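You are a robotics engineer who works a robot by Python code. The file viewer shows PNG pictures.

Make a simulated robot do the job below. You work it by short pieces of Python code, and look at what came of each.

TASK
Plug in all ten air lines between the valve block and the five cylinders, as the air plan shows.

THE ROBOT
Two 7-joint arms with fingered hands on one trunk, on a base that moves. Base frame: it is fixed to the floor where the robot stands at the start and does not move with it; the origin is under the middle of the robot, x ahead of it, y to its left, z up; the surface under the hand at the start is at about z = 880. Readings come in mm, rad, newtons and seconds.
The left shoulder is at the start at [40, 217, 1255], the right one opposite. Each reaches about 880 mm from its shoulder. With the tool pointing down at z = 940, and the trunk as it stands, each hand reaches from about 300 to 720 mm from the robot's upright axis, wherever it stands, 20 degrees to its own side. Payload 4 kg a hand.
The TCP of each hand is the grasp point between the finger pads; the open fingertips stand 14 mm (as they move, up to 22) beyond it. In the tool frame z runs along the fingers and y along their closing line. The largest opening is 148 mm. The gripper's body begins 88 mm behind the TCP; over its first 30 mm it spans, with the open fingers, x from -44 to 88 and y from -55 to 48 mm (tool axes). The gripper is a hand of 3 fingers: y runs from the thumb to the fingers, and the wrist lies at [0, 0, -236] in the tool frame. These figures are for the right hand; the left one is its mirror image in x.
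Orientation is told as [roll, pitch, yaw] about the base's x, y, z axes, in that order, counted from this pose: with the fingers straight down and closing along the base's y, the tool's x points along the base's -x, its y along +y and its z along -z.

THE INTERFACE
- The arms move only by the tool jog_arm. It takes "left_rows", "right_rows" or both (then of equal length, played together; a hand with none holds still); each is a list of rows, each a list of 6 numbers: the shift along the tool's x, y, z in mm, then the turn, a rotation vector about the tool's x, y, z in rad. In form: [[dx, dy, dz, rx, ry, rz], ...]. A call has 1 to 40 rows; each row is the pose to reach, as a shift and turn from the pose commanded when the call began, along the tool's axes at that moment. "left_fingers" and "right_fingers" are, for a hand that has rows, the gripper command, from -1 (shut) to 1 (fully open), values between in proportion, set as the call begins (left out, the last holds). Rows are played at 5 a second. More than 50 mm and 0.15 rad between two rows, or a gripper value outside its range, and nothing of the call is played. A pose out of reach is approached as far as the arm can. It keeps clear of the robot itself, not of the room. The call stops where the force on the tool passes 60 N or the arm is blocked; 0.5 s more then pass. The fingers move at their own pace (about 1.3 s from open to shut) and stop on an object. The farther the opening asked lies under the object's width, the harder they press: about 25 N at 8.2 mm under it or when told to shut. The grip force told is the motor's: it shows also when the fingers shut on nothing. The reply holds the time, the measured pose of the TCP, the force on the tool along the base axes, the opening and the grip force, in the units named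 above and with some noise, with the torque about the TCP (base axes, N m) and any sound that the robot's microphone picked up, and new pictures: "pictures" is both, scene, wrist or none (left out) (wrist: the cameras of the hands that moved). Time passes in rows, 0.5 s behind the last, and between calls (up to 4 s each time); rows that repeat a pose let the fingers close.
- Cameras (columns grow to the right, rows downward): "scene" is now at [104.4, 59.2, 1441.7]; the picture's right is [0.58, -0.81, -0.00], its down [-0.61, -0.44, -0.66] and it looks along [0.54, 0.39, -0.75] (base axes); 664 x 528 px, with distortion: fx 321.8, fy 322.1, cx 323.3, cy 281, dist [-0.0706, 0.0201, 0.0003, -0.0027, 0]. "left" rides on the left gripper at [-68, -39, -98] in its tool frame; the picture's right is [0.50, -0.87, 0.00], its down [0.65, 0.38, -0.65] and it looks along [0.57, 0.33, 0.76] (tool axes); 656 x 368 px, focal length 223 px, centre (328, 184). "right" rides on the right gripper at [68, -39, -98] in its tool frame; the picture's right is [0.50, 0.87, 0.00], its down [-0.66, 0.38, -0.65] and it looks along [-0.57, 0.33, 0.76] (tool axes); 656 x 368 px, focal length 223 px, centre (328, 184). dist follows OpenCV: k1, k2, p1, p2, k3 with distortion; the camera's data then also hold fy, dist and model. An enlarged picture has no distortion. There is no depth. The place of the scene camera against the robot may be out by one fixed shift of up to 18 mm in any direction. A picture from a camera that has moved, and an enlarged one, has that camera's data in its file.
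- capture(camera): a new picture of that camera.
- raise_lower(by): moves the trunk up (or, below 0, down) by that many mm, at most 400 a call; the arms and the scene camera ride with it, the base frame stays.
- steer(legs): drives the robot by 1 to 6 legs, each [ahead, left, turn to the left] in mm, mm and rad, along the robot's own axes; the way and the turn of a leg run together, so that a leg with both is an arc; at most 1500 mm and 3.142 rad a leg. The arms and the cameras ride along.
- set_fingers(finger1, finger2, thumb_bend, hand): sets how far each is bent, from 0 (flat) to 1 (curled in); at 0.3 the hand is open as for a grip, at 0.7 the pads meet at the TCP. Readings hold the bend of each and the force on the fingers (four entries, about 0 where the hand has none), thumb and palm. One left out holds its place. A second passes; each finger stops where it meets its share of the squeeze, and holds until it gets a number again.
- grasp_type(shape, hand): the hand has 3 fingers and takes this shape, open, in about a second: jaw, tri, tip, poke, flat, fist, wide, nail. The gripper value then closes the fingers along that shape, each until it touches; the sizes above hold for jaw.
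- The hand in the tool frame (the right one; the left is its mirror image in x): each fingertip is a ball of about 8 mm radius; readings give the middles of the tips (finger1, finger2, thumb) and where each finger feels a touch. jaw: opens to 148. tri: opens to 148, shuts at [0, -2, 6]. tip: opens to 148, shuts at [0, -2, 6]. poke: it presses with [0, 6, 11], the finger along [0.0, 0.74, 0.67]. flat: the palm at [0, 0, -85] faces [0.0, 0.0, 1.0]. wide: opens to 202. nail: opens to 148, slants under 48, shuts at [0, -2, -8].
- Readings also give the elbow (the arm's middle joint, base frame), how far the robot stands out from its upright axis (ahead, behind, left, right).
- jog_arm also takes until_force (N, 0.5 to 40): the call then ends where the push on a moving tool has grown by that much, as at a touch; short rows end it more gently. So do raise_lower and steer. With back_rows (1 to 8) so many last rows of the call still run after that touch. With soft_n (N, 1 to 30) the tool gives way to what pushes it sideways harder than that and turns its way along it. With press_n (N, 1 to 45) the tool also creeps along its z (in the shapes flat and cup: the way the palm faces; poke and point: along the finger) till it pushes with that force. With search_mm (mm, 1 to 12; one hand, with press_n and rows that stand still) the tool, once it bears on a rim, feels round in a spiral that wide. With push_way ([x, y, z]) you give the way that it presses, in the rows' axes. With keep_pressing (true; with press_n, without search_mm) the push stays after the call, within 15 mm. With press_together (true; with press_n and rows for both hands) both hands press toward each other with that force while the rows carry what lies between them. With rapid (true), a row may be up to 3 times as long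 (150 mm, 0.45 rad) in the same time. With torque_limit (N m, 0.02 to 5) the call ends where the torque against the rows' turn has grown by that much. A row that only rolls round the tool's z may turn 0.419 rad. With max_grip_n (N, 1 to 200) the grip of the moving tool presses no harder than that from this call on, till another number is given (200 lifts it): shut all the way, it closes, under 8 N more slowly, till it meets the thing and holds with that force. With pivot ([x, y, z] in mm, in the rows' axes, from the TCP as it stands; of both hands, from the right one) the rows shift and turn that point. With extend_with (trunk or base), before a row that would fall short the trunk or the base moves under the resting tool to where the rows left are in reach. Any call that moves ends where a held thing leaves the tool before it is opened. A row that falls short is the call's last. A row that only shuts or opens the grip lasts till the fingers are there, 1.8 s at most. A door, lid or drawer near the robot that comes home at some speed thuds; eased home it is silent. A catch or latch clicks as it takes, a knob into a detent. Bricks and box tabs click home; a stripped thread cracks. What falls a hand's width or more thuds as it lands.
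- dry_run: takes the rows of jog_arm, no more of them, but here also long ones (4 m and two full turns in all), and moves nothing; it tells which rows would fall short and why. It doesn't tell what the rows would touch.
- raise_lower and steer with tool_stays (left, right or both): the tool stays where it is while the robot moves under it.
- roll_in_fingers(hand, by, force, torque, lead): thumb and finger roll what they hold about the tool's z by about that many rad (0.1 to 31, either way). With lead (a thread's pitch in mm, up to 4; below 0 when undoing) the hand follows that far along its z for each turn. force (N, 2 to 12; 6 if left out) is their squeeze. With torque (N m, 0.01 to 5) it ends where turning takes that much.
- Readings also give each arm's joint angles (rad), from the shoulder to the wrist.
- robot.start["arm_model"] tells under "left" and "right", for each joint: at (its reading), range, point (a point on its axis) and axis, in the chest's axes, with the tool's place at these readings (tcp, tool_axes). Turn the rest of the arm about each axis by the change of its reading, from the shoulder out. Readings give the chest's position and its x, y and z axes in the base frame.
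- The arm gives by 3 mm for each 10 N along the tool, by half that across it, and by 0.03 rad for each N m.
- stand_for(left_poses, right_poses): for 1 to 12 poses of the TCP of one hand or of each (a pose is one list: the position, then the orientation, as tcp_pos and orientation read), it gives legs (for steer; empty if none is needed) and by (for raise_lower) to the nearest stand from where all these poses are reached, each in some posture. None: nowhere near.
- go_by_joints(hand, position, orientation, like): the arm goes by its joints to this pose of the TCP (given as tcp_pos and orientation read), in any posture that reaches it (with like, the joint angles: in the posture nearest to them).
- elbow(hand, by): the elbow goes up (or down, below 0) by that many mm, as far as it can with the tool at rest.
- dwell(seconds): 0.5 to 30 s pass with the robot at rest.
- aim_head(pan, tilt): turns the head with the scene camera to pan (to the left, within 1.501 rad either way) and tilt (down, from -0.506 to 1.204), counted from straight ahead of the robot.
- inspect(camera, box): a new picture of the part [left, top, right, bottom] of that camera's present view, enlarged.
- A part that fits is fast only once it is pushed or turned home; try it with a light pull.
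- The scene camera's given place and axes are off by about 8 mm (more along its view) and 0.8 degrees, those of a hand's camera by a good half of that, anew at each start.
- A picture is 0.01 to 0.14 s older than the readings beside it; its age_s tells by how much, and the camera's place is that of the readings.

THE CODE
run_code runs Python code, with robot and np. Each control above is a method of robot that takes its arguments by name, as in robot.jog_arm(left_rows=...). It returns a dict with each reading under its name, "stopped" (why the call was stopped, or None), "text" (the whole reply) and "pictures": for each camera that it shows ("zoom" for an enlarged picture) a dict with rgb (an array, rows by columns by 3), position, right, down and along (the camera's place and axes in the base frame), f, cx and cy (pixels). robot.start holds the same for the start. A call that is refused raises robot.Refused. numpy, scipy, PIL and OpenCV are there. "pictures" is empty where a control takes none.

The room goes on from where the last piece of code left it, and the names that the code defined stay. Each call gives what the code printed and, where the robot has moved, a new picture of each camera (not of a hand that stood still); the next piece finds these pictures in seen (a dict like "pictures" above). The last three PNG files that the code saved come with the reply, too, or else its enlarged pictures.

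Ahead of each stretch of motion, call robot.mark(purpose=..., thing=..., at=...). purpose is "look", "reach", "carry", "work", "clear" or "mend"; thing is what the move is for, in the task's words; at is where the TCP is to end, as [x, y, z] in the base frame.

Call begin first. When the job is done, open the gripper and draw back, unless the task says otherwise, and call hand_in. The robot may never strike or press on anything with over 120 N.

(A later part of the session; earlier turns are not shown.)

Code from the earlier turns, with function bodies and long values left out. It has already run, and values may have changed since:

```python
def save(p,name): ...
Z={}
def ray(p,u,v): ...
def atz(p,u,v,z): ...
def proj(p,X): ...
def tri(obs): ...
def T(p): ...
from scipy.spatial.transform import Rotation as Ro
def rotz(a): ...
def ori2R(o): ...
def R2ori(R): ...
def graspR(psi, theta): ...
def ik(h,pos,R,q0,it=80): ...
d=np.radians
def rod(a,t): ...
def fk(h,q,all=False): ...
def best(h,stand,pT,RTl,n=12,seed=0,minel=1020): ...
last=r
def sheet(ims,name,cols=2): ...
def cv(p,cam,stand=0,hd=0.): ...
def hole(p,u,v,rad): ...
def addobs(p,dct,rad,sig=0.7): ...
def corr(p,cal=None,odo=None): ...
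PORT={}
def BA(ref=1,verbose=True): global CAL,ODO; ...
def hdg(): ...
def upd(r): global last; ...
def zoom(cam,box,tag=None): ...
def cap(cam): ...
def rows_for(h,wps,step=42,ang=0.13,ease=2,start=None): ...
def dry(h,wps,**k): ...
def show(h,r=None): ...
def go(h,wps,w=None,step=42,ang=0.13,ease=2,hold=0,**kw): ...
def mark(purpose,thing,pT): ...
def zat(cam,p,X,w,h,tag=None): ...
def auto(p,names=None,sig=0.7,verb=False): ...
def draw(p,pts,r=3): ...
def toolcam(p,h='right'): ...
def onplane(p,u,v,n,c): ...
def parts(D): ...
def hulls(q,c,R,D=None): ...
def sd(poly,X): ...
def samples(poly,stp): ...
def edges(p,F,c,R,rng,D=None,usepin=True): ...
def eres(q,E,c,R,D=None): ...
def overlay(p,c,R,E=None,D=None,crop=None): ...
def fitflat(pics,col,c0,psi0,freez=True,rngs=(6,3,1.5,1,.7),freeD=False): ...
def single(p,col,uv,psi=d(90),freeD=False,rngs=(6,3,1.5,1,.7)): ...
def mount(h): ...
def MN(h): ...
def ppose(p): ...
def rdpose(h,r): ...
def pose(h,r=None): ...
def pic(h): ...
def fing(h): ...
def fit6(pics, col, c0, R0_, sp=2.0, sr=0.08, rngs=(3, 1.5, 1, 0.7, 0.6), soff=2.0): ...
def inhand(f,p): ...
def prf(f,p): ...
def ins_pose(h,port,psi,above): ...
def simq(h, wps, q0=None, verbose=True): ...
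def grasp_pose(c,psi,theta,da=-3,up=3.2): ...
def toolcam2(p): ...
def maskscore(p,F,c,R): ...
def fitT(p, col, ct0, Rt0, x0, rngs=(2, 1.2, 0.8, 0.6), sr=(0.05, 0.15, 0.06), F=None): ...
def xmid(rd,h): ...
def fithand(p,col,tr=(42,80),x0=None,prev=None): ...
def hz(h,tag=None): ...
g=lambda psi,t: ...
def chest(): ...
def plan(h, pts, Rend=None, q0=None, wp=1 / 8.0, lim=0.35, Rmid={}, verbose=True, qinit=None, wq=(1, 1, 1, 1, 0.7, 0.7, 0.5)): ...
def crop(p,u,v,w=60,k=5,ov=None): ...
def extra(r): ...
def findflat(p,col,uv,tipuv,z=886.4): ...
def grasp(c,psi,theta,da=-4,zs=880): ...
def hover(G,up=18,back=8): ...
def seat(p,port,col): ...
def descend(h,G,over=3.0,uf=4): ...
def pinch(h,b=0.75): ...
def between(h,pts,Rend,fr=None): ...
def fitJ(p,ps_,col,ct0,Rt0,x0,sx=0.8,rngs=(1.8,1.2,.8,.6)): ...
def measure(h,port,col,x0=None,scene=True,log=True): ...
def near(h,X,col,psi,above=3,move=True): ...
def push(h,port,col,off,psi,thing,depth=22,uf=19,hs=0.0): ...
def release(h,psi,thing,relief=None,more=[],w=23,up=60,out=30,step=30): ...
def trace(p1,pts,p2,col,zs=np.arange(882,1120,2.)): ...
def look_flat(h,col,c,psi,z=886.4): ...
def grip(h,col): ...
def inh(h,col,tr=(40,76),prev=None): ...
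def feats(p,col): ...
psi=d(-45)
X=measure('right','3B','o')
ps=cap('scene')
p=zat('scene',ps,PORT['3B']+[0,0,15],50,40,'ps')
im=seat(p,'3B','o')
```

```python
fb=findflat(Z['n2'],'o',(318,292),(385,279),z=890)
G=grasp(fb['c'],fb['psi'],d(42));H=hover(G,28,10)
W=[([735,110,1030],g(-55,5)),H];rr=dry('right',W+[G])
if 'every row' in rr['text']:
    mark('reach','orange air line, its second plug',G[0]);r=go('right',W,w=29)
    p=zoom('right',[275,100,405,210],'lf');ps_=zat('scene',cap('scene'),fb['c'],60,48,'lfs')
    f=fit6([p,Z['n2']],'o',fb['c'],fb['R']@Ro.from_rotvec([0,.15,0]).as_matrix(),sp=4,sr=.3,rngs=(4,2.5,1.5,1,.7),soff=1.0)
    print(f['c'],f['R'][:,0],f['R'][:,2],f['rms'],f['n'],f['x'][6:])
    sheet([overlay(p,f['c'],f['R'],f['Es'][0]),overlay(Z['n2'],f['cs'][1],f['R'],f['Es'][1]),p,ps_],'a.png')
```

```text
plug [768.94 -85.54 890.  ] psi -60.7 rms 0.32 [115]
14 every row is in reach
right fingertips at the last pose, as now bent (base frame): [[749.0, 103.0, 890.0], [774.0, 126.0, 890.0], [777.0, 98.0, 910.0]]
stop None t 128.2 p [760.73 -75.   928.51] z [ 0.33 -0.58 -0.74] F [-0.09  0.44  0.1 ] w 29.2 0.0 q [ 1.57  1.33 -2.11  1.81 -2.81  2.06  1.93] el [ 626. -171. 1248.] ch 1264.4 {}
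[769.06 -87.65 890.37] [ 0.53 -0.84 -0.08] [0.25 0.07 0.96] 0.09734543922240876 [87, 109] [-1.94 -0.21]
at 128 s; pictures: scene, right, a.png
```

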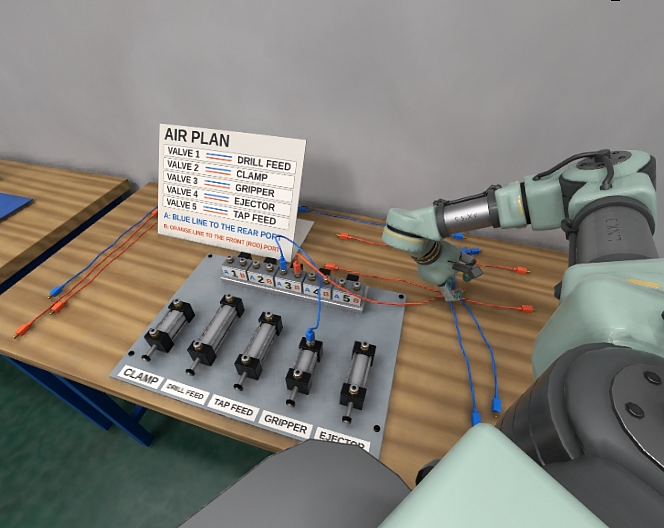

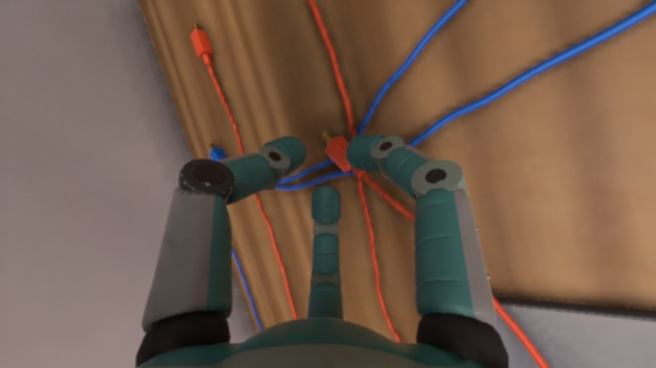

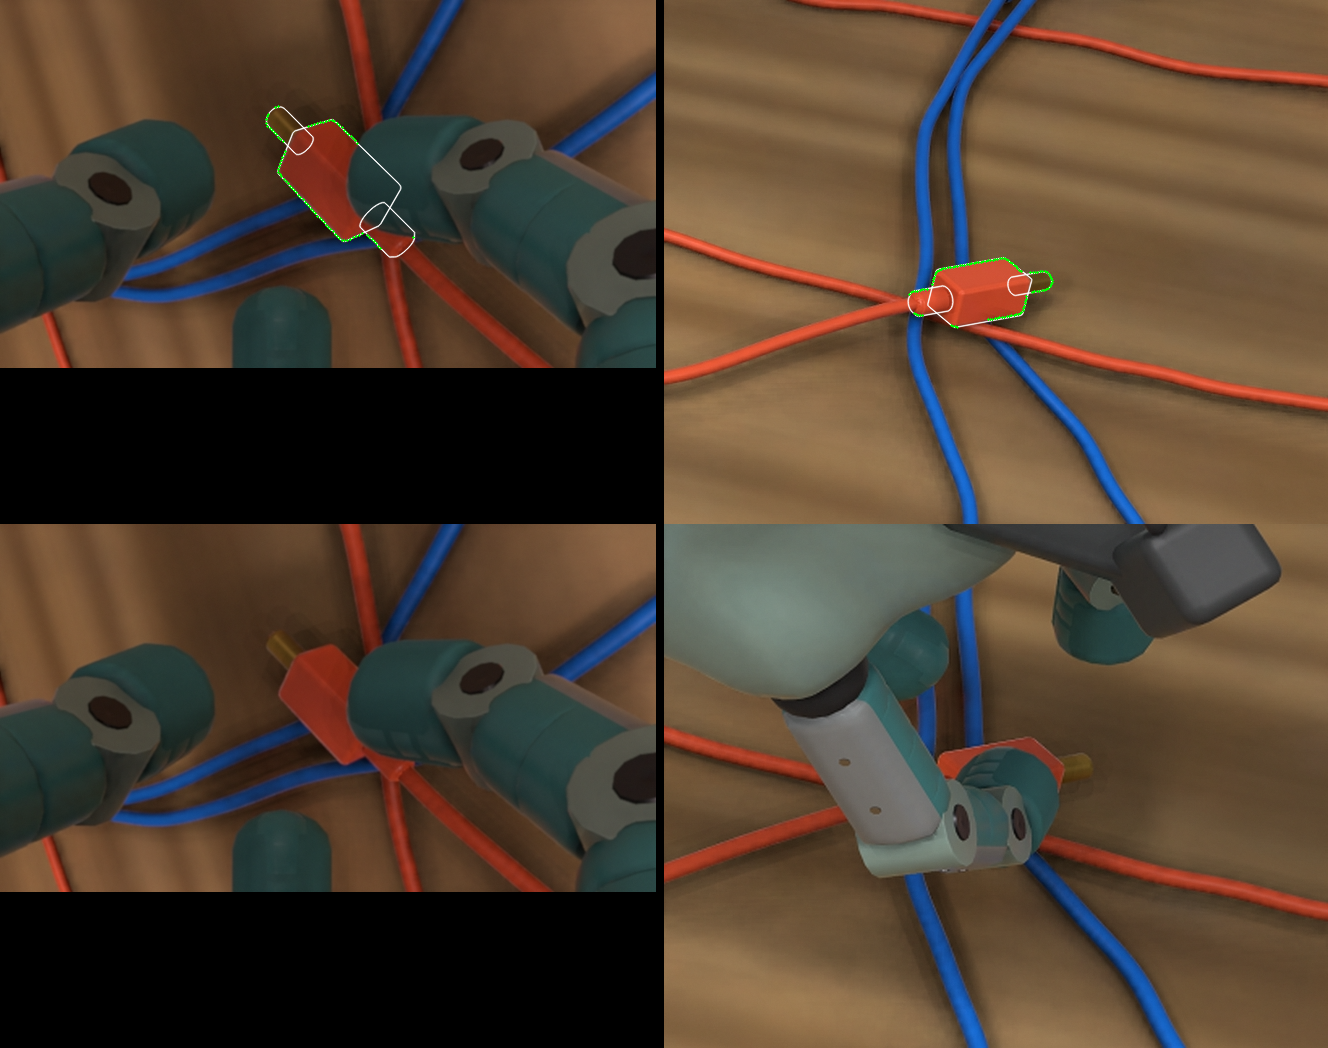

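```python
c=f['c']+[-0.7,0.7,1.0];pa=np.arctan2(f['R'][1,0],f['R'][0,0]);G=grasp(c,pa,d(42),da=-4,zs=883.5)
r=descend('right',G,over=3,uf=3.5)
p=zoom('right',[275,100,405,210],'lf');ps_=zat('scene',cap('scene'),fb['c'],60,48,'lfs')
P,R=pose('right');f2=fit6([p],'o',f['c'],f['R'],sp=1.5,sr=.2);print(R.T@(f2['c']-P),(R.T@f2['R'])[:,0],f2['c'],f2['R'][:,2],f2['R'].T@((np.array(last['right_fingertips'])@R.T+P)-f2['c']).T)
sheet([overlay(p,f2['c'],f2['R'],f2['Es'][0]),ps_],'a.png')
```

```text
stop None t 130.0 p [768.06 -84.86 902.81] z [ 0.36 -0.57 -0.74] F [-0.08 -0.29  1.2 ] w 29.2 0.0 q [ 1.48  1.33 -2.1   1.79 -2.81  1.94  1.98] el [ 629. -179. 1242.] ch 1264.4 {}
tips [[20.2, 11.3, 6.0], [-18.8, 9.8, 6.4], [-0.1, -22.1, 6.0]] bend [0.62, 0.63, 0.62] ff [0.0, 0.0, 0.0, 0.0, 0.0, 0.1] touch None
off [ 1.    0.02 -1.58]
[-0.91  6.06 11.15] [ 0.01 -0.69  0.72] [770.46 -86.94 890.49] [0.23 0.06 0.97] [[ -7.14  -6.18  15.71]
 [-20.57  17.24  -6.09]
 [ -5.05   4.61  23.16]]
at 130 s; pictures: scene, right, a.png
```

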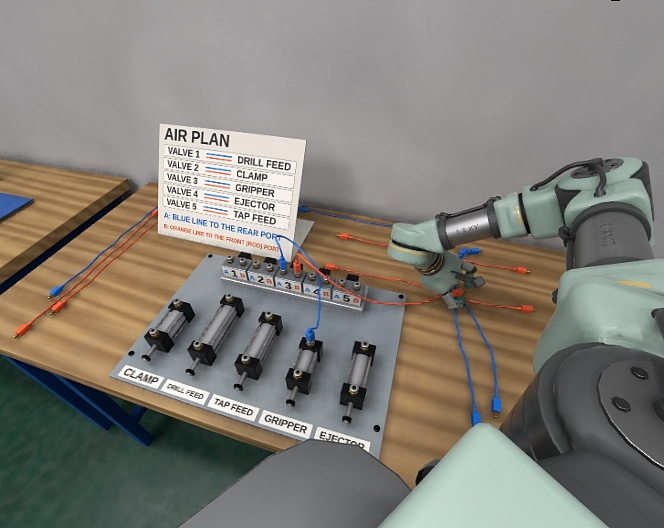

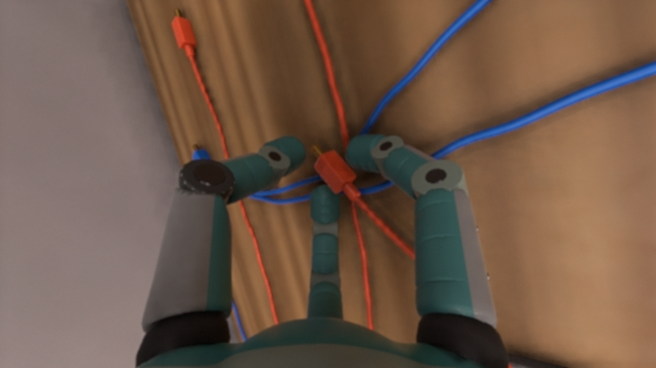

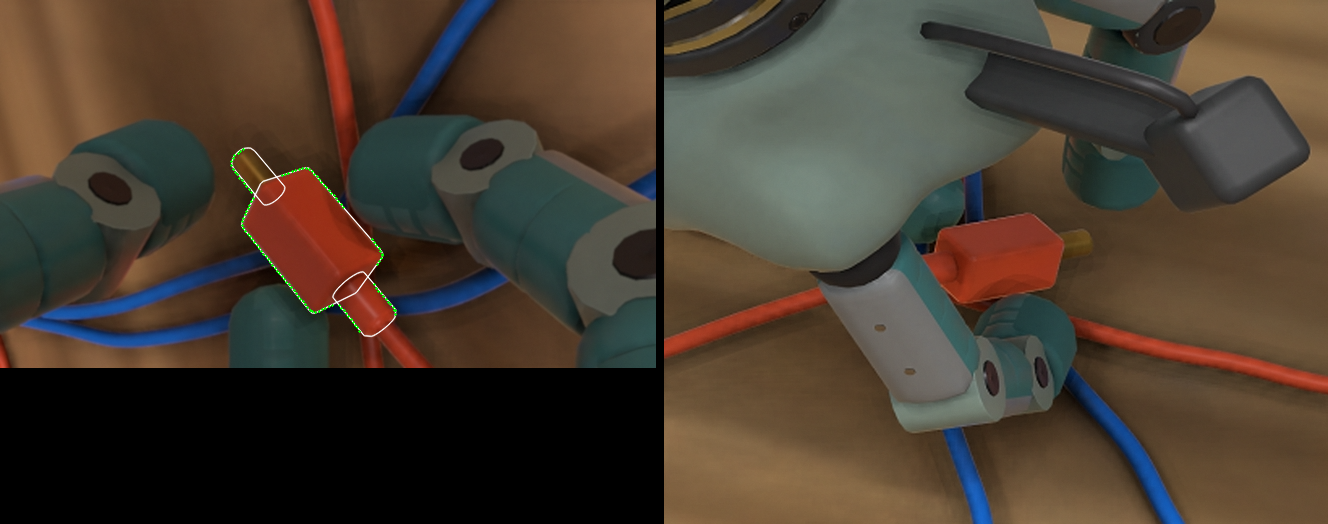

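```python
r=pinch('right',0.9);f=inh('right','o')
```

```text
stop None t 131.0 p [768.22 -85.09 902.32] z [ 0.36 -0.57 -0.74] F [-0.33  1.12 -0.5 ] w 14.5 12.4 q [ 1.48  1.33 -2.1   1.78 -2.81  1.94  1.98] el [ 629. -176. 1237.] ch 1264.4 {}
tips [[13.2, 4.1, 3.0], [-10.1, 1.4, 0.8], [-0.1, -22.1, 6.0]] bend [0.69, 0.71, 0.62] ff [12.0, 12.0, 0.0, 0.1, 0.0, 0.0] touch [[8.0, 4.4, 3.6], [-5.7, 1.6, 2.5], None]
ct [0.83 0.29 6.  ] theta 36.7 side 3.6 roll 6.2 tip [  2.31 -18.42  19.97] | pinch a,u [-4.37  1.91] thumb [17.85 13.09] | bias -0.05 rms 0.15 n 88 sdrot [1.32 1.04 0.6 ]
at 131 s; pictures: scene, right, a.png
```

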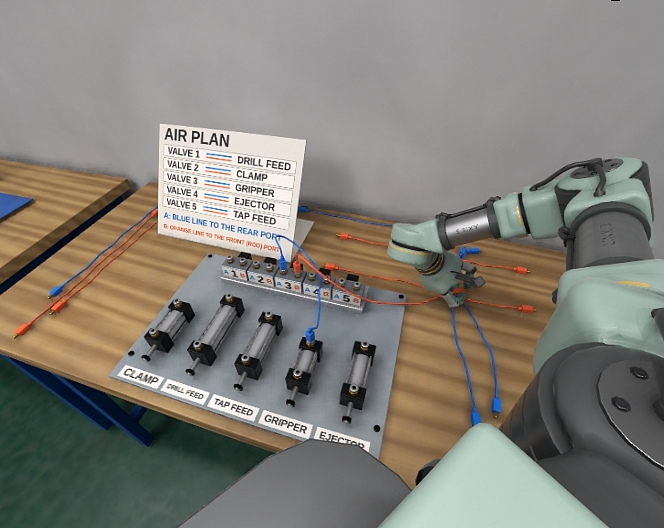

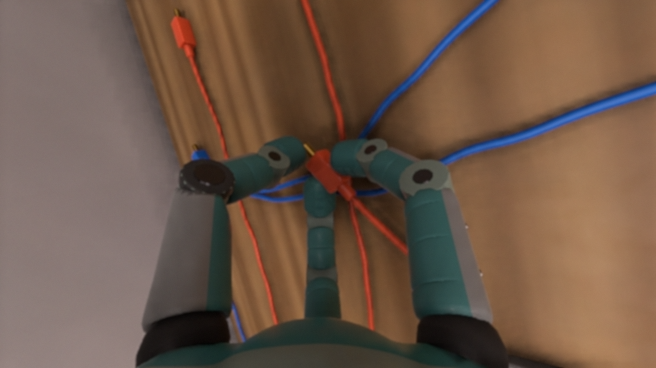

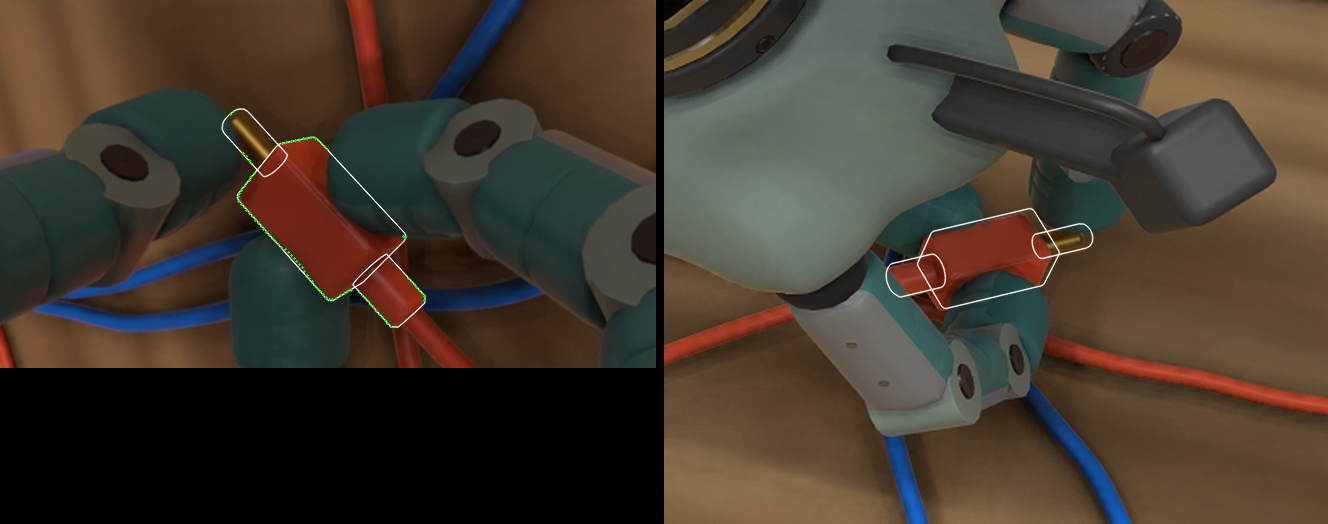

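```python
def thumb(h,col,b=0.68):
    r=upd(robot.set_fingers(thumb_bend=b,hand=h));show(h);fing(h);return inh(h,col,tr=(35,76))
f=thumb('right','o',0.69)
```

```text
stop None t 132.1 p [768.27 -84.76 902.88] z [ 0.36 -0.57 -0.74] F [0.03 0.51 2.6 ] w 4.3 14.6 q [ 1.48  1.33 -2.1   1.79 -2.81  1.94  1.98] el [ 629. -174. 1241.] ch 1264.4 {}
tips [[13.0, 8.2, 3.4], [-10.1, 5.4, 2.0], [0.1, -5.9, 7.0]] bend [0.67, 0.7, 0.7] ff [11.6, 11.2, 0.0, 0.0, 7.1, 0.0] touch [[8.4, 7.0, 3.1], [-5.2, 5.1, 3.7], [0.1, -1.0, 8.5]]
ct [1.01 7.67 5.96] theta 68.4 side 0.7 roll -0.7 tip [ 1.31 -0.93 27.72] | pinch a,u [-2.7  2. ] thumb [ 5.94 12.25] | bias -0.15 rms 0.15 n 57 sdrot [1.43 0.54 0.41]
at 133 s; pictures: scene, right, a.png
```

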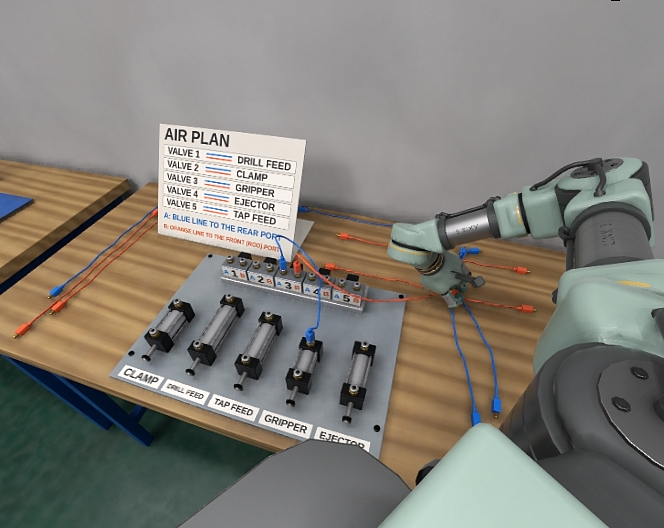

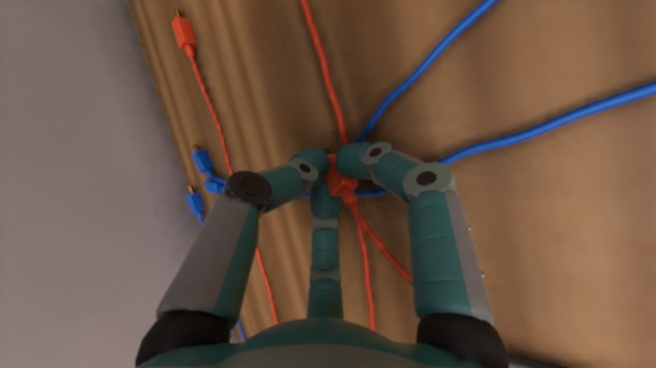

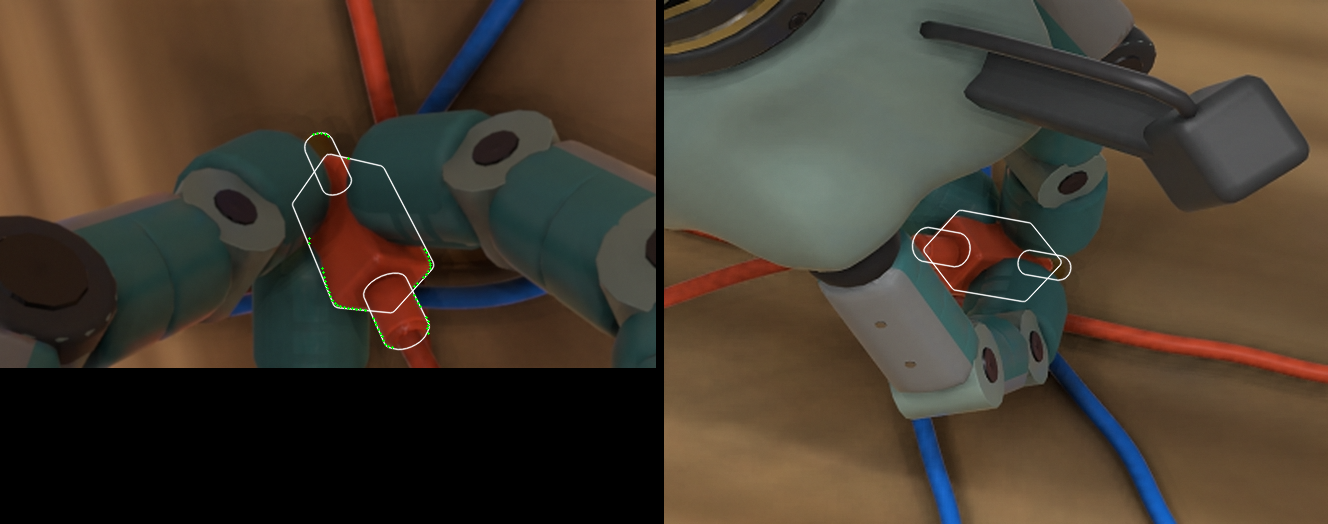

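```python
f=thumb('right','o',0.675)
psi=d(-20);E=ins_pose('right','grF',psi,18);P,R=pose('right')
W=[(P+[-3,4,40],R)]+between('right',[[680,-40,1040],[540,50,1100],[455,165,1065],E[0]],E[1],[.3,.7,.95,1])
dry('right',W+[ins_pose('right','grF',psi,-15)]);print(simq('right',W,verbose=False),[np.linalg.norm(w[0]-PORT['3B']-[0,0,35]).round() for w in W])
```

```text
stop None t 133.8 p [768.23 -85.1  902.33] z [ 0.36 -0.57 -0.74] F [ 1.06 -0.69  0.9 ] w 8.4 12.0 q [ 1.48  1.33 -2.1   1.78 -2.81  1.94  1.98] el [ 625. -177. 1239.] ch 1264.4 {}
tips [[13.1, 5.8, 1.9], [-10.1, 3.1, 0.7], [-0.5, -13.6, 7.3]] bend [0.69, 0.71, 0.68] ff [11.4, 11.3, 0.0, 0.1, 0.4, 0.1] touch [[9.2, 4.8, 2.6], [-4.4, 3.7, 3.2], [0.0, -7.1, 10.7]]
ct [1.43 3.46 4.83] theta 60.3 side 0.9 roll 2.7 tip [ 1.8  -8.12 25.16] | pinch a,u [-3.56  0.89] thumb [10.56 13.49] | bias -0.13 rms 0.20 n 61 sdrot [1.88 1.07 0.66]
18 every row is in reach
right fingertips at the last pose, as now bent (base frame): [[383.0, 291.0, 955.0], [386.0, 314.0, 956.0], [397.0, 304.0, 942.0]]
[ 1.57  1.13 -1.83  2.15 -1.61  1.21  1.79] [np.float64(373.0), np.float64(322.0), np.float64(289.0), np.float64(260.0), np.float64(237.0)]
at 134 s; pictures: scene, right, a.png
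```

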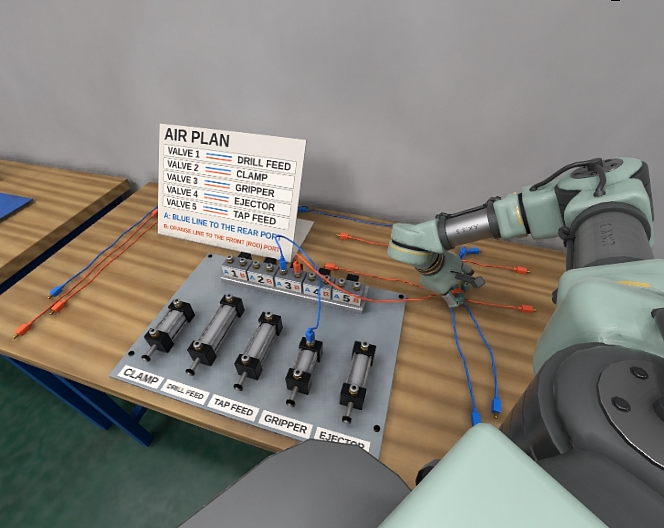

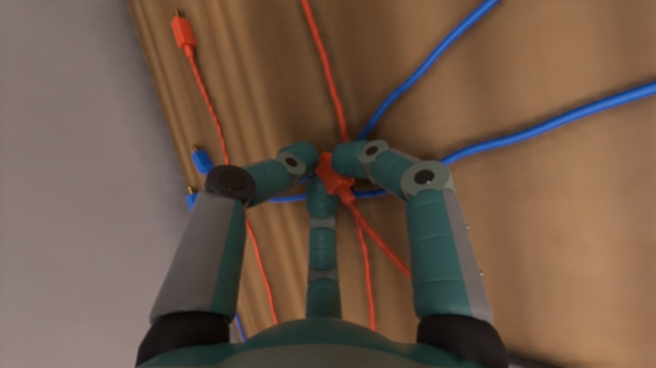

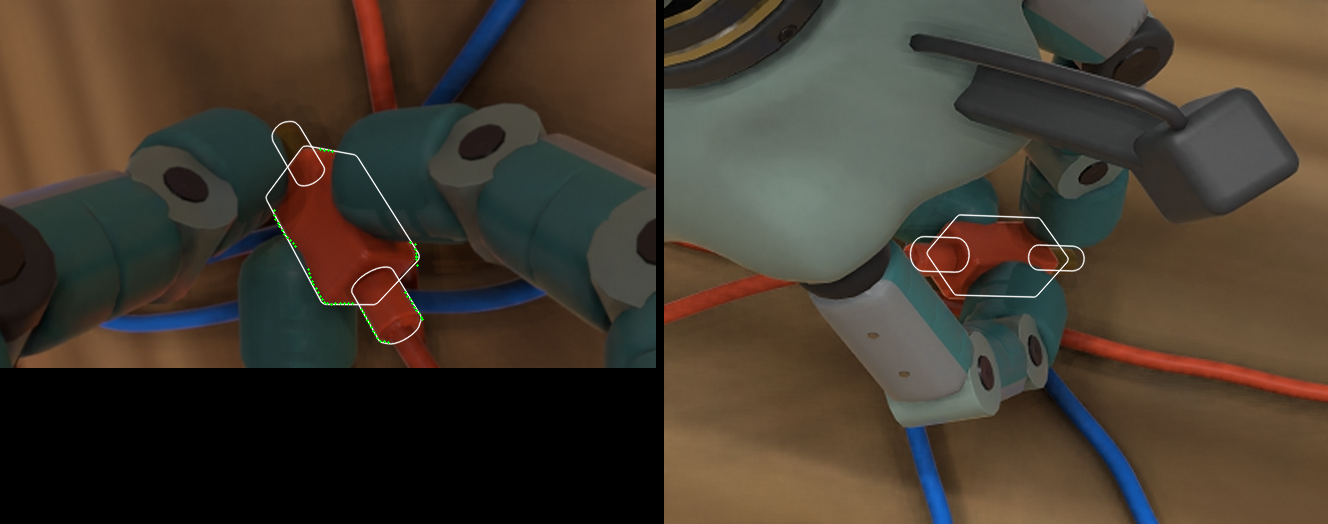

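```python
r=upd(robot.set_fingers(thumb_bend=0.64,hand='right'));fing('right')
mark('carry','orange air line to the gripper cylinder front port',E[0])
P,R=pose('right')
W=[(P+[-3,4,40],R)]+between('right',[[680,-50,1060],[530,40,1150],[445,170,1110],E[0]],E[1],[.3,.7,.95,1])
rr=dry('right',W)
if 'every row' in rr['text']:
    r=go('right',W,step=38);fing('right')
    X=measure('right','grF','o')
```

```text
tips [[13.1, 5.8, 1.9], [-10.1, 3.1, 0.7], [-0.3, -22.1, 7.1]] bend [0.69, 0.71, 0.64] ff [11.3, 11.3, 0.0, 0.0, 0.0, 0.0] touch [[8.8, 4.6, 1.8], [-5.1, 2.8, 3.5], None]
19 every row is in reach
right fingertips at the last pose, as now bent (base frame): [[383.0, 292.0, 988.0], [386.0, 314.0, 988.0], [404.0, 304.0, 971.0]]
stop None t 140.2 p [452.96 197.63 987.11] z [-0.47  0.16 -0.87] F [-0.32 -0.02  0.  ] w 14.6 11.0 q [ 1.5   1.14 -1.75  2.16 -1.65  1.25  1.79] el [ 643. -105. 1250.] ch 1267.1 {}
tips [[13.1, 5.8, 1.9], [-10.1, 3.1, 0.7], [-0.2, -21.1, 6.8]] bend [0.69, 0.71, 0.64] ff [11.1, 11.0, 0.1, 0.1, 0.1, 0.1] touch [[6.9, 4.6, 1.8], [-5.6, 2.6, 2.1], None]
ct [1.43 2.8  3.9 ] theta 58.9 side 0.6 roll 4.0 tip [ 1.69 -9.3  23.92] | pinch a,u [-3.07 -0.06] thumb [14.83 18.78] | bias -0.35 rms 0.11 n 78 sdrot [1.68 0.45 0.32]
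wrist hole [ 1.69 -1.81  0.  ] scene hole [ 0.18 -0.08  0.  ] tri [ 0.77  0.01 -1.67] [0.3, 0.3]
joint ct [0.4  3.48 5.42] tip [ 1.14 -9.14 25.11] n 81 23 rms 0.11
port [ 0.62 -0.26 -1.81] tip-port [ 0.36  0.17 18.65] axis [ 0.04 -0.04 -1.  ]
at 140 s; pictures: scene, right, a.png
```

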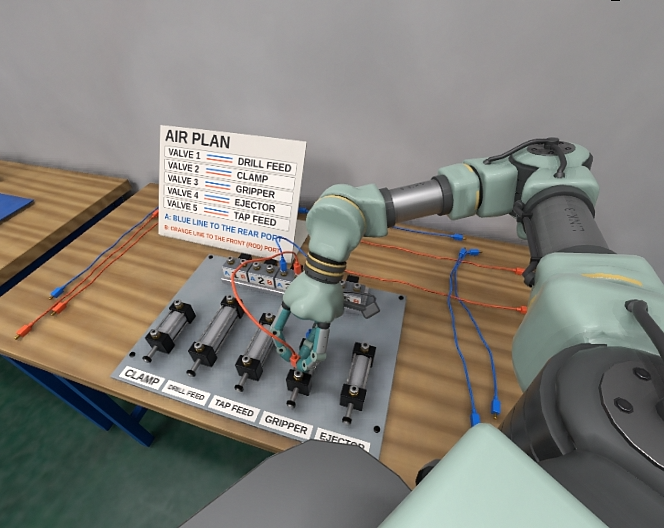

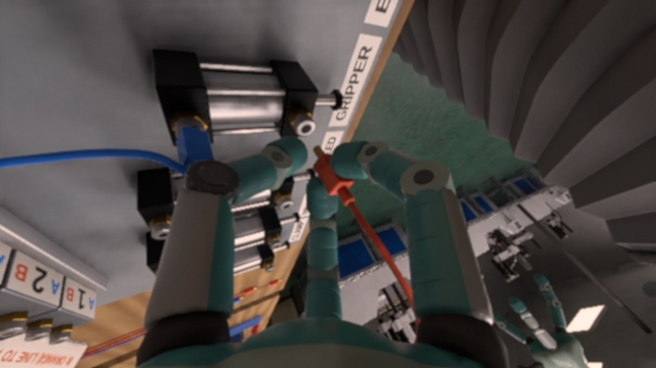

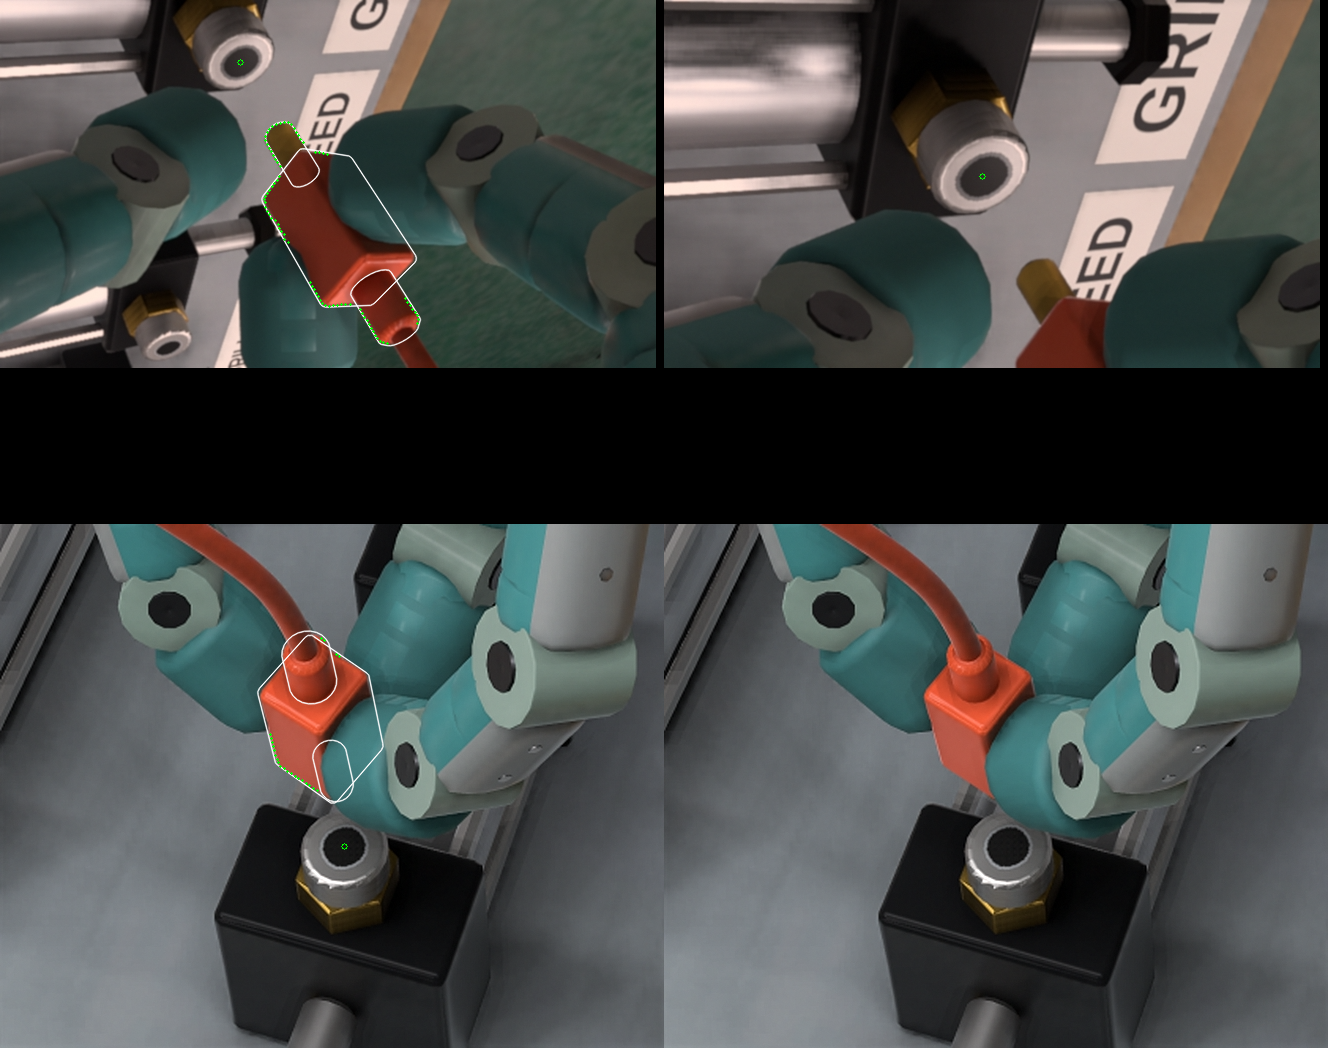

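```python
psi=d(-32);off,f=near('right',X,'o',psi)
```

```text
stop None t 141.9 p [454.33 194.37 971.6 ] z [-0.46  0.28 -0.84] F [ 0.07 -0.12  0.1 ] w 14.6 11.0 q [ 1.41  1.22 -1.73  2.21 -1.69  1.08  1.98] el [ 641. -133. 1238.] ch 1267.1 {}
tips [[13.1, 5.8, 1.9], [-10.1, 3.1, 0.7], [-0.2, -21.1, 6.8]] bend [0.69, 0.71, 0.64] ff [11.0, 11.1, 0.0, 0.0, 0.0, 0.0] touch [[7.4, 4.4, 1.6], [-6.2, 2.5, 1.8], None]
tip-port [ 0.93 -0.96  3.35] axis [ 0.    0.01 -1.  ] n 84 shift in hand [-0.01  0.06  0.07]
at 142 s; pictures: scene, right, a.png
```

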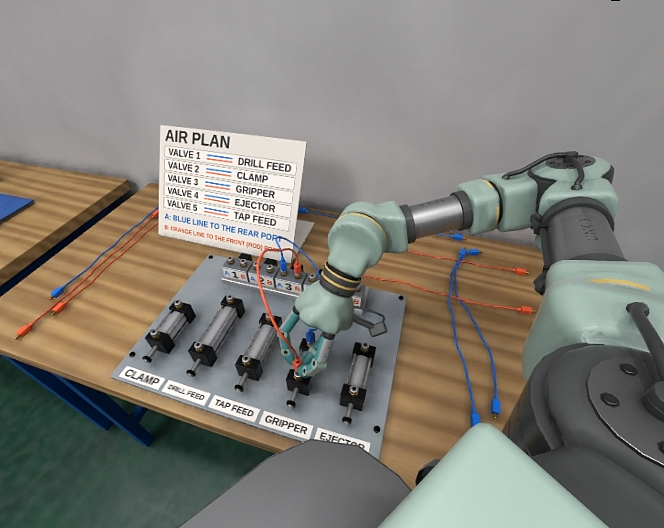

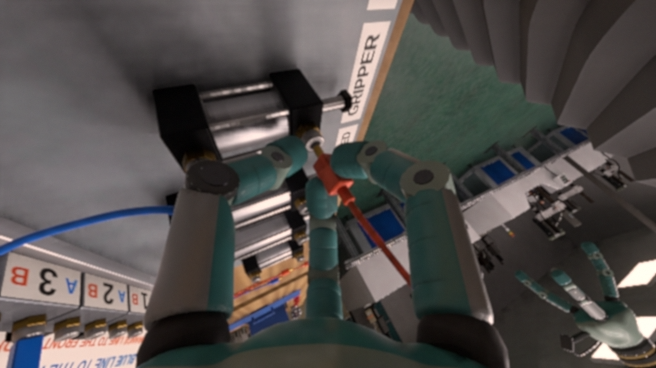

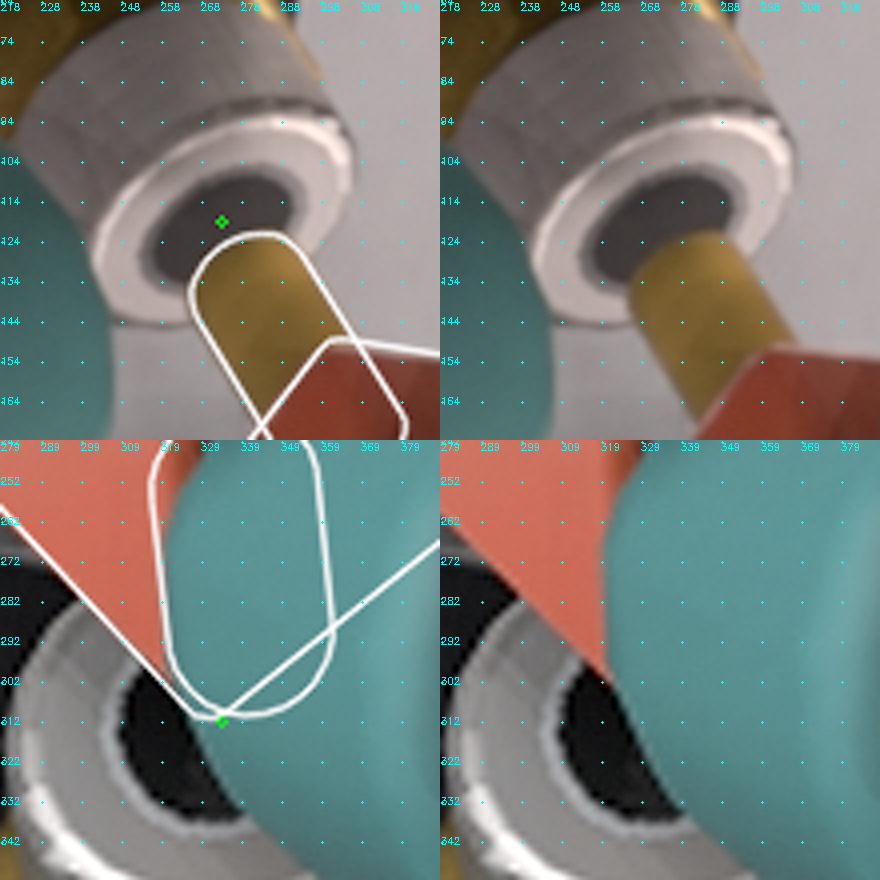

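```python
r=push('right','grF','o',np.array([1.0,-1.1,3.2]),psi,'orange air line into the gripper cylinder front port')
```

```text
stop None t 144.5 p [454.3  195.12 954.68] z [-0.46  0.29 -0.84] F [ 1.96 -0.82 14.7 ] w 14.7 14.9 q [ 1.36  1.21 -1.74  2.19 -1.7   1.03  1.97] el [ 637. -130. 1232.] ch 1269.3 {'heard': 'snap'}
tips [[12.5, 4.7, 2.0], [-11.4, 4.6, 0.8], [-0.2, -21.1, 6.8]] bend [0.69, 0.7, 0.64] ff [14.8, 14.9, 0.0, 0.0, 0.0, 0.0] touch [[7.2, 6.0, 3.5], [-5.6, 5.3, 4.1], None]
went [ -0.03   0.75 -16.92] heard snap
grF gap -1.5 xy [-0.04  0.35] n 23
at 144 s; pictures: scene, right, a.png
```

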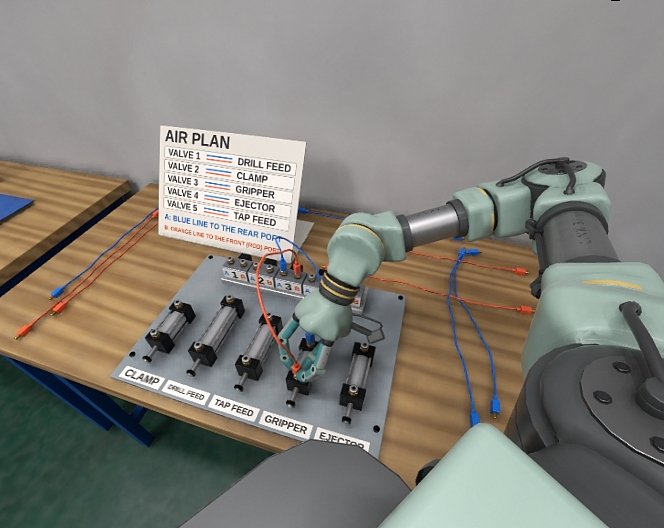

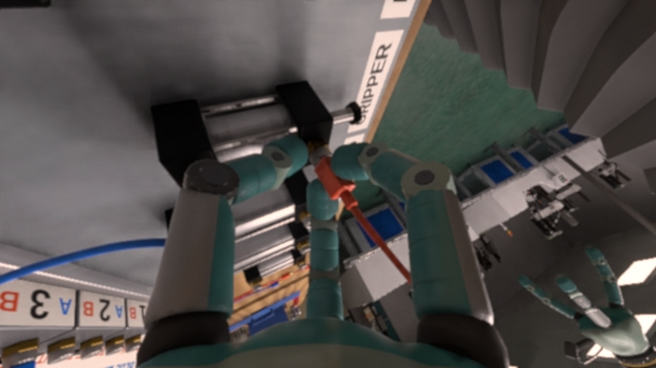

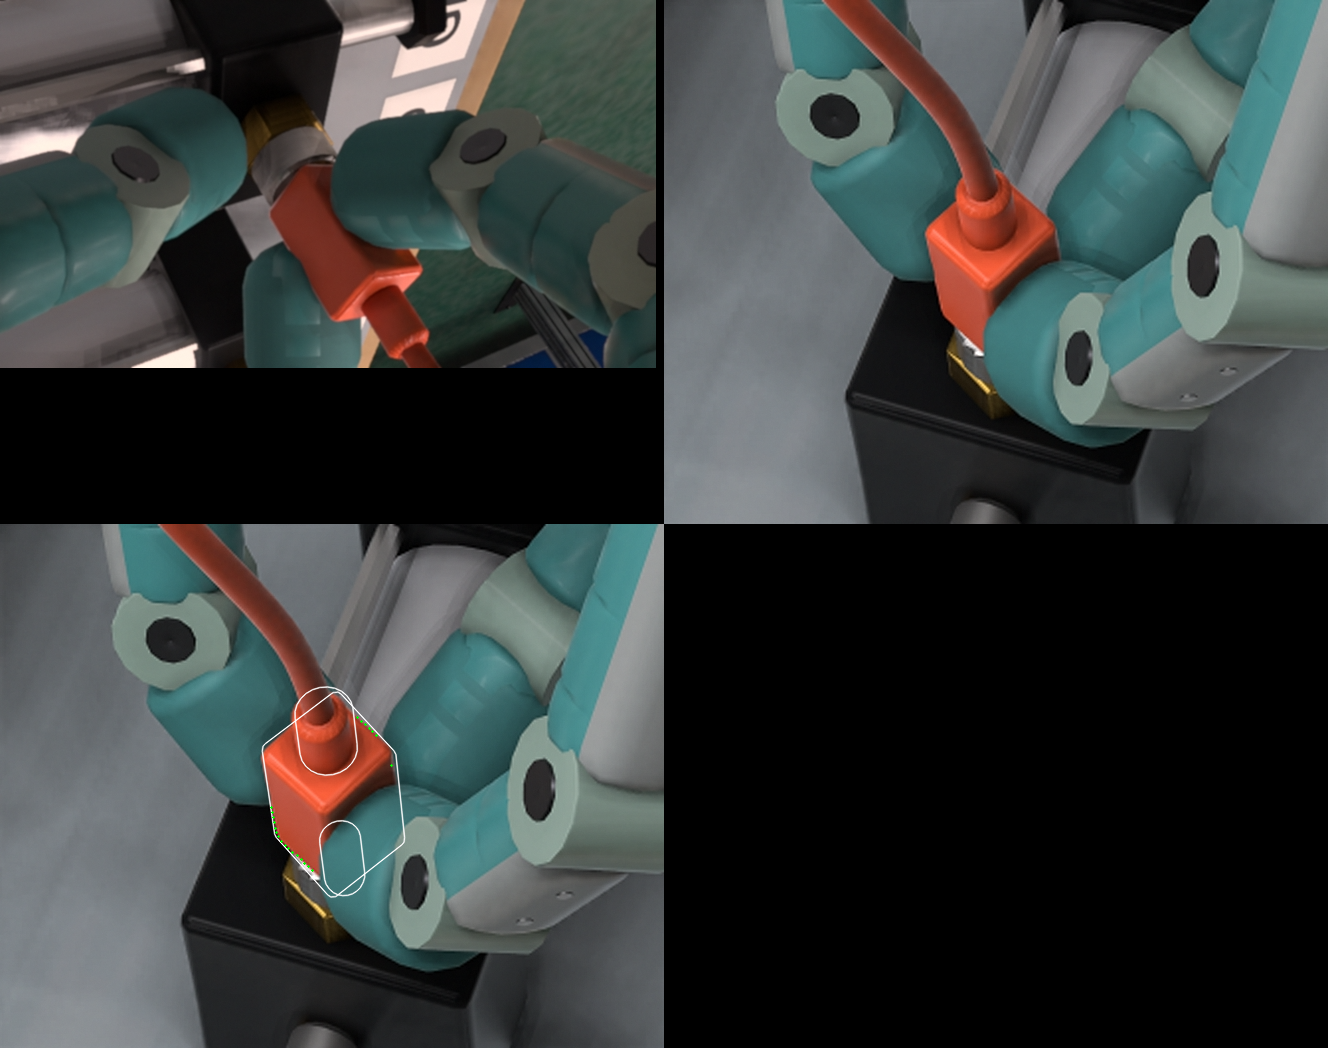

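```python
r=release('right',psi,'orange air line at the gripper cylinder',up=85,out=20,more=[],w=24)
ps=cap('scene');zoom('scene',[445,375,525,439],'n3');zoom('scene',[435,228,505,284],'n4');zoom('scene',[225,215,400,400],'v3')
sheet([Z['n3'],Z['n4'],Z['v3']],'a.png')
```

```text
stop None t 146.9 p [ 466.95  186.79 1041.9 ] z [-0.47  0.28 -0.84] F [-0.48  0.54 -0.3 ] w 25.1 0.1 q [ 1.53  1.29 -1.62  2.23 -1.58  1.28  1.9 ] el [ 635. -155. 1259.] ch 1267.5 {}
heard None
at 147 s; pictures: scene, right, a.png
```

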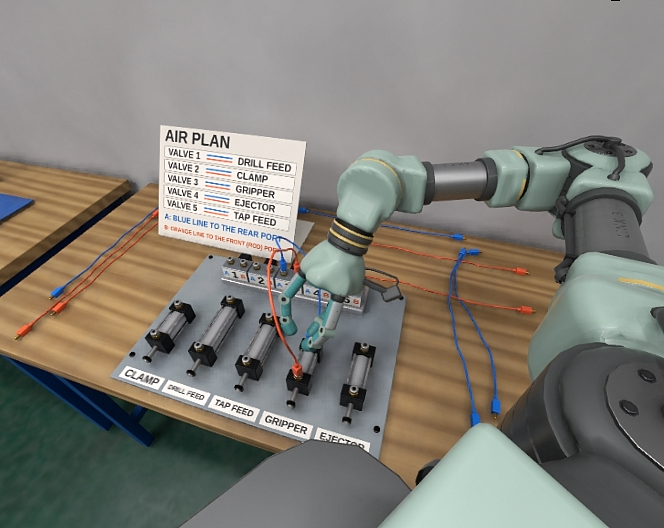

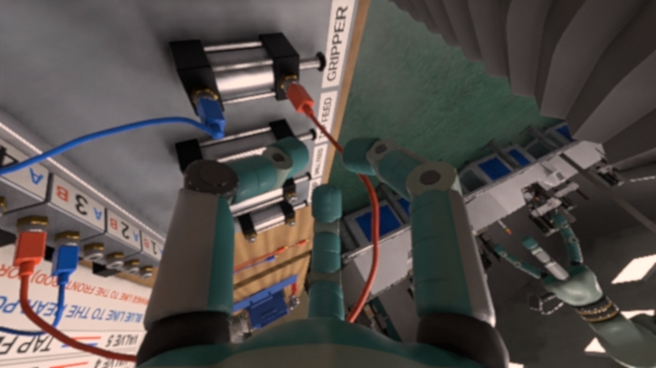

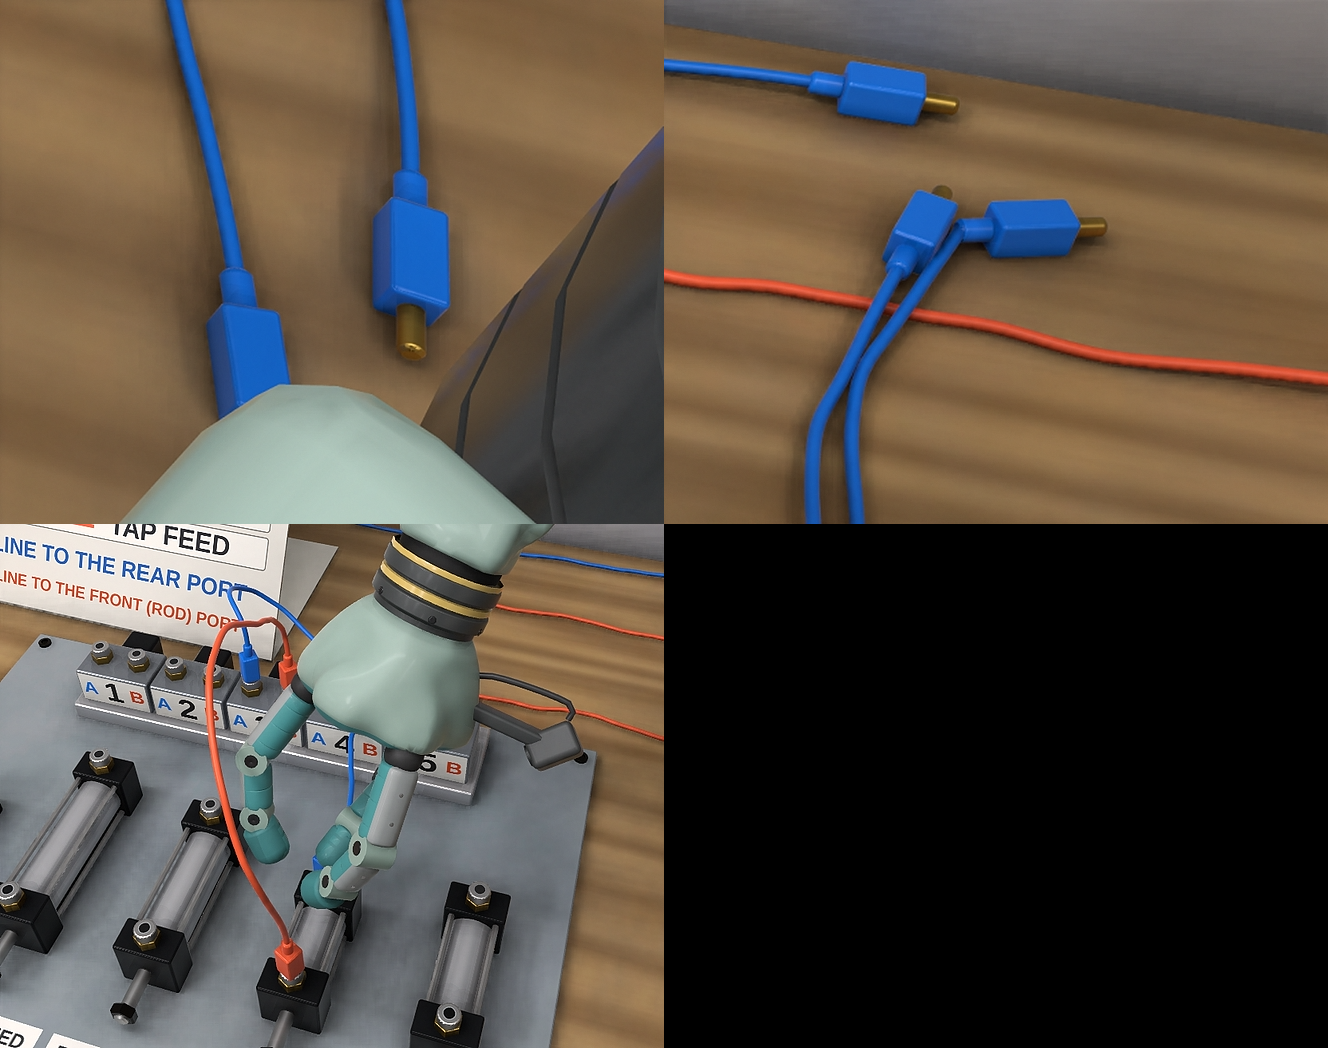

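```python
fN=findflat(Z['n3'],'b',(250,365),(268,470));f4N=findflat(Z['n3'],'b',(411,258),(412,350));fF=findflat(Z['n4'],'b',(257,228),(281,190));f4F=findflat(Z['n4'],'b',(368,228),(440,227));f1R=findflat(Z['n4'],'b',(217,93),(293,105))
pa=fN['psi']%(2*np.pi);G=grasp(fN['c'],pa,d(44));H=hover(G,25,8)
W=[([510,90,1060],g(25,-15)),([520,-20,1030],g(95,10)),([505,-100,975],g(155,35)),H]
dry('right',W+[G]);q=simq('right',W,verbose=False);print(q)
```

```text
plug [ 469.17 -119.87  886.4 ] psi -173.8 rms 0.29 [89]
plug [ 505.54 -156.85  886.4 ] psi 174.7 rms 0.32 [142]
plug [ 934.41 -102.6   886.4 ] psi -17.8 rms 0.30 [78]
plug [ 945.3  -133.85  886.4 ] psi -70.8 rms 0.35 [144]
plug [1001.13  -92.06  886.4 ] psi -91.2 rms 0.37 [162]
33 right hand would fall short: row 15, 16, 17, 18, 19, 20, 21 (row 15: joint 4 at its end (1 is at the shoulder); short by 12.0 mm and 0.122 rad; another posture of the arm reaches the last pose; with extend_with the robot looks for a place from which the rows are in reach)
right fingertips at the last pose, as now bent (base frame): [[486.0, 20.0, 890.0], [498.0, -12.0, 890.0], [471.0, -4.0, 911.0]]
[ 1.51  1.77 -2.15  2.01 -1.67  1.68 -2.75]
at 147 s; pictures: scene
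```

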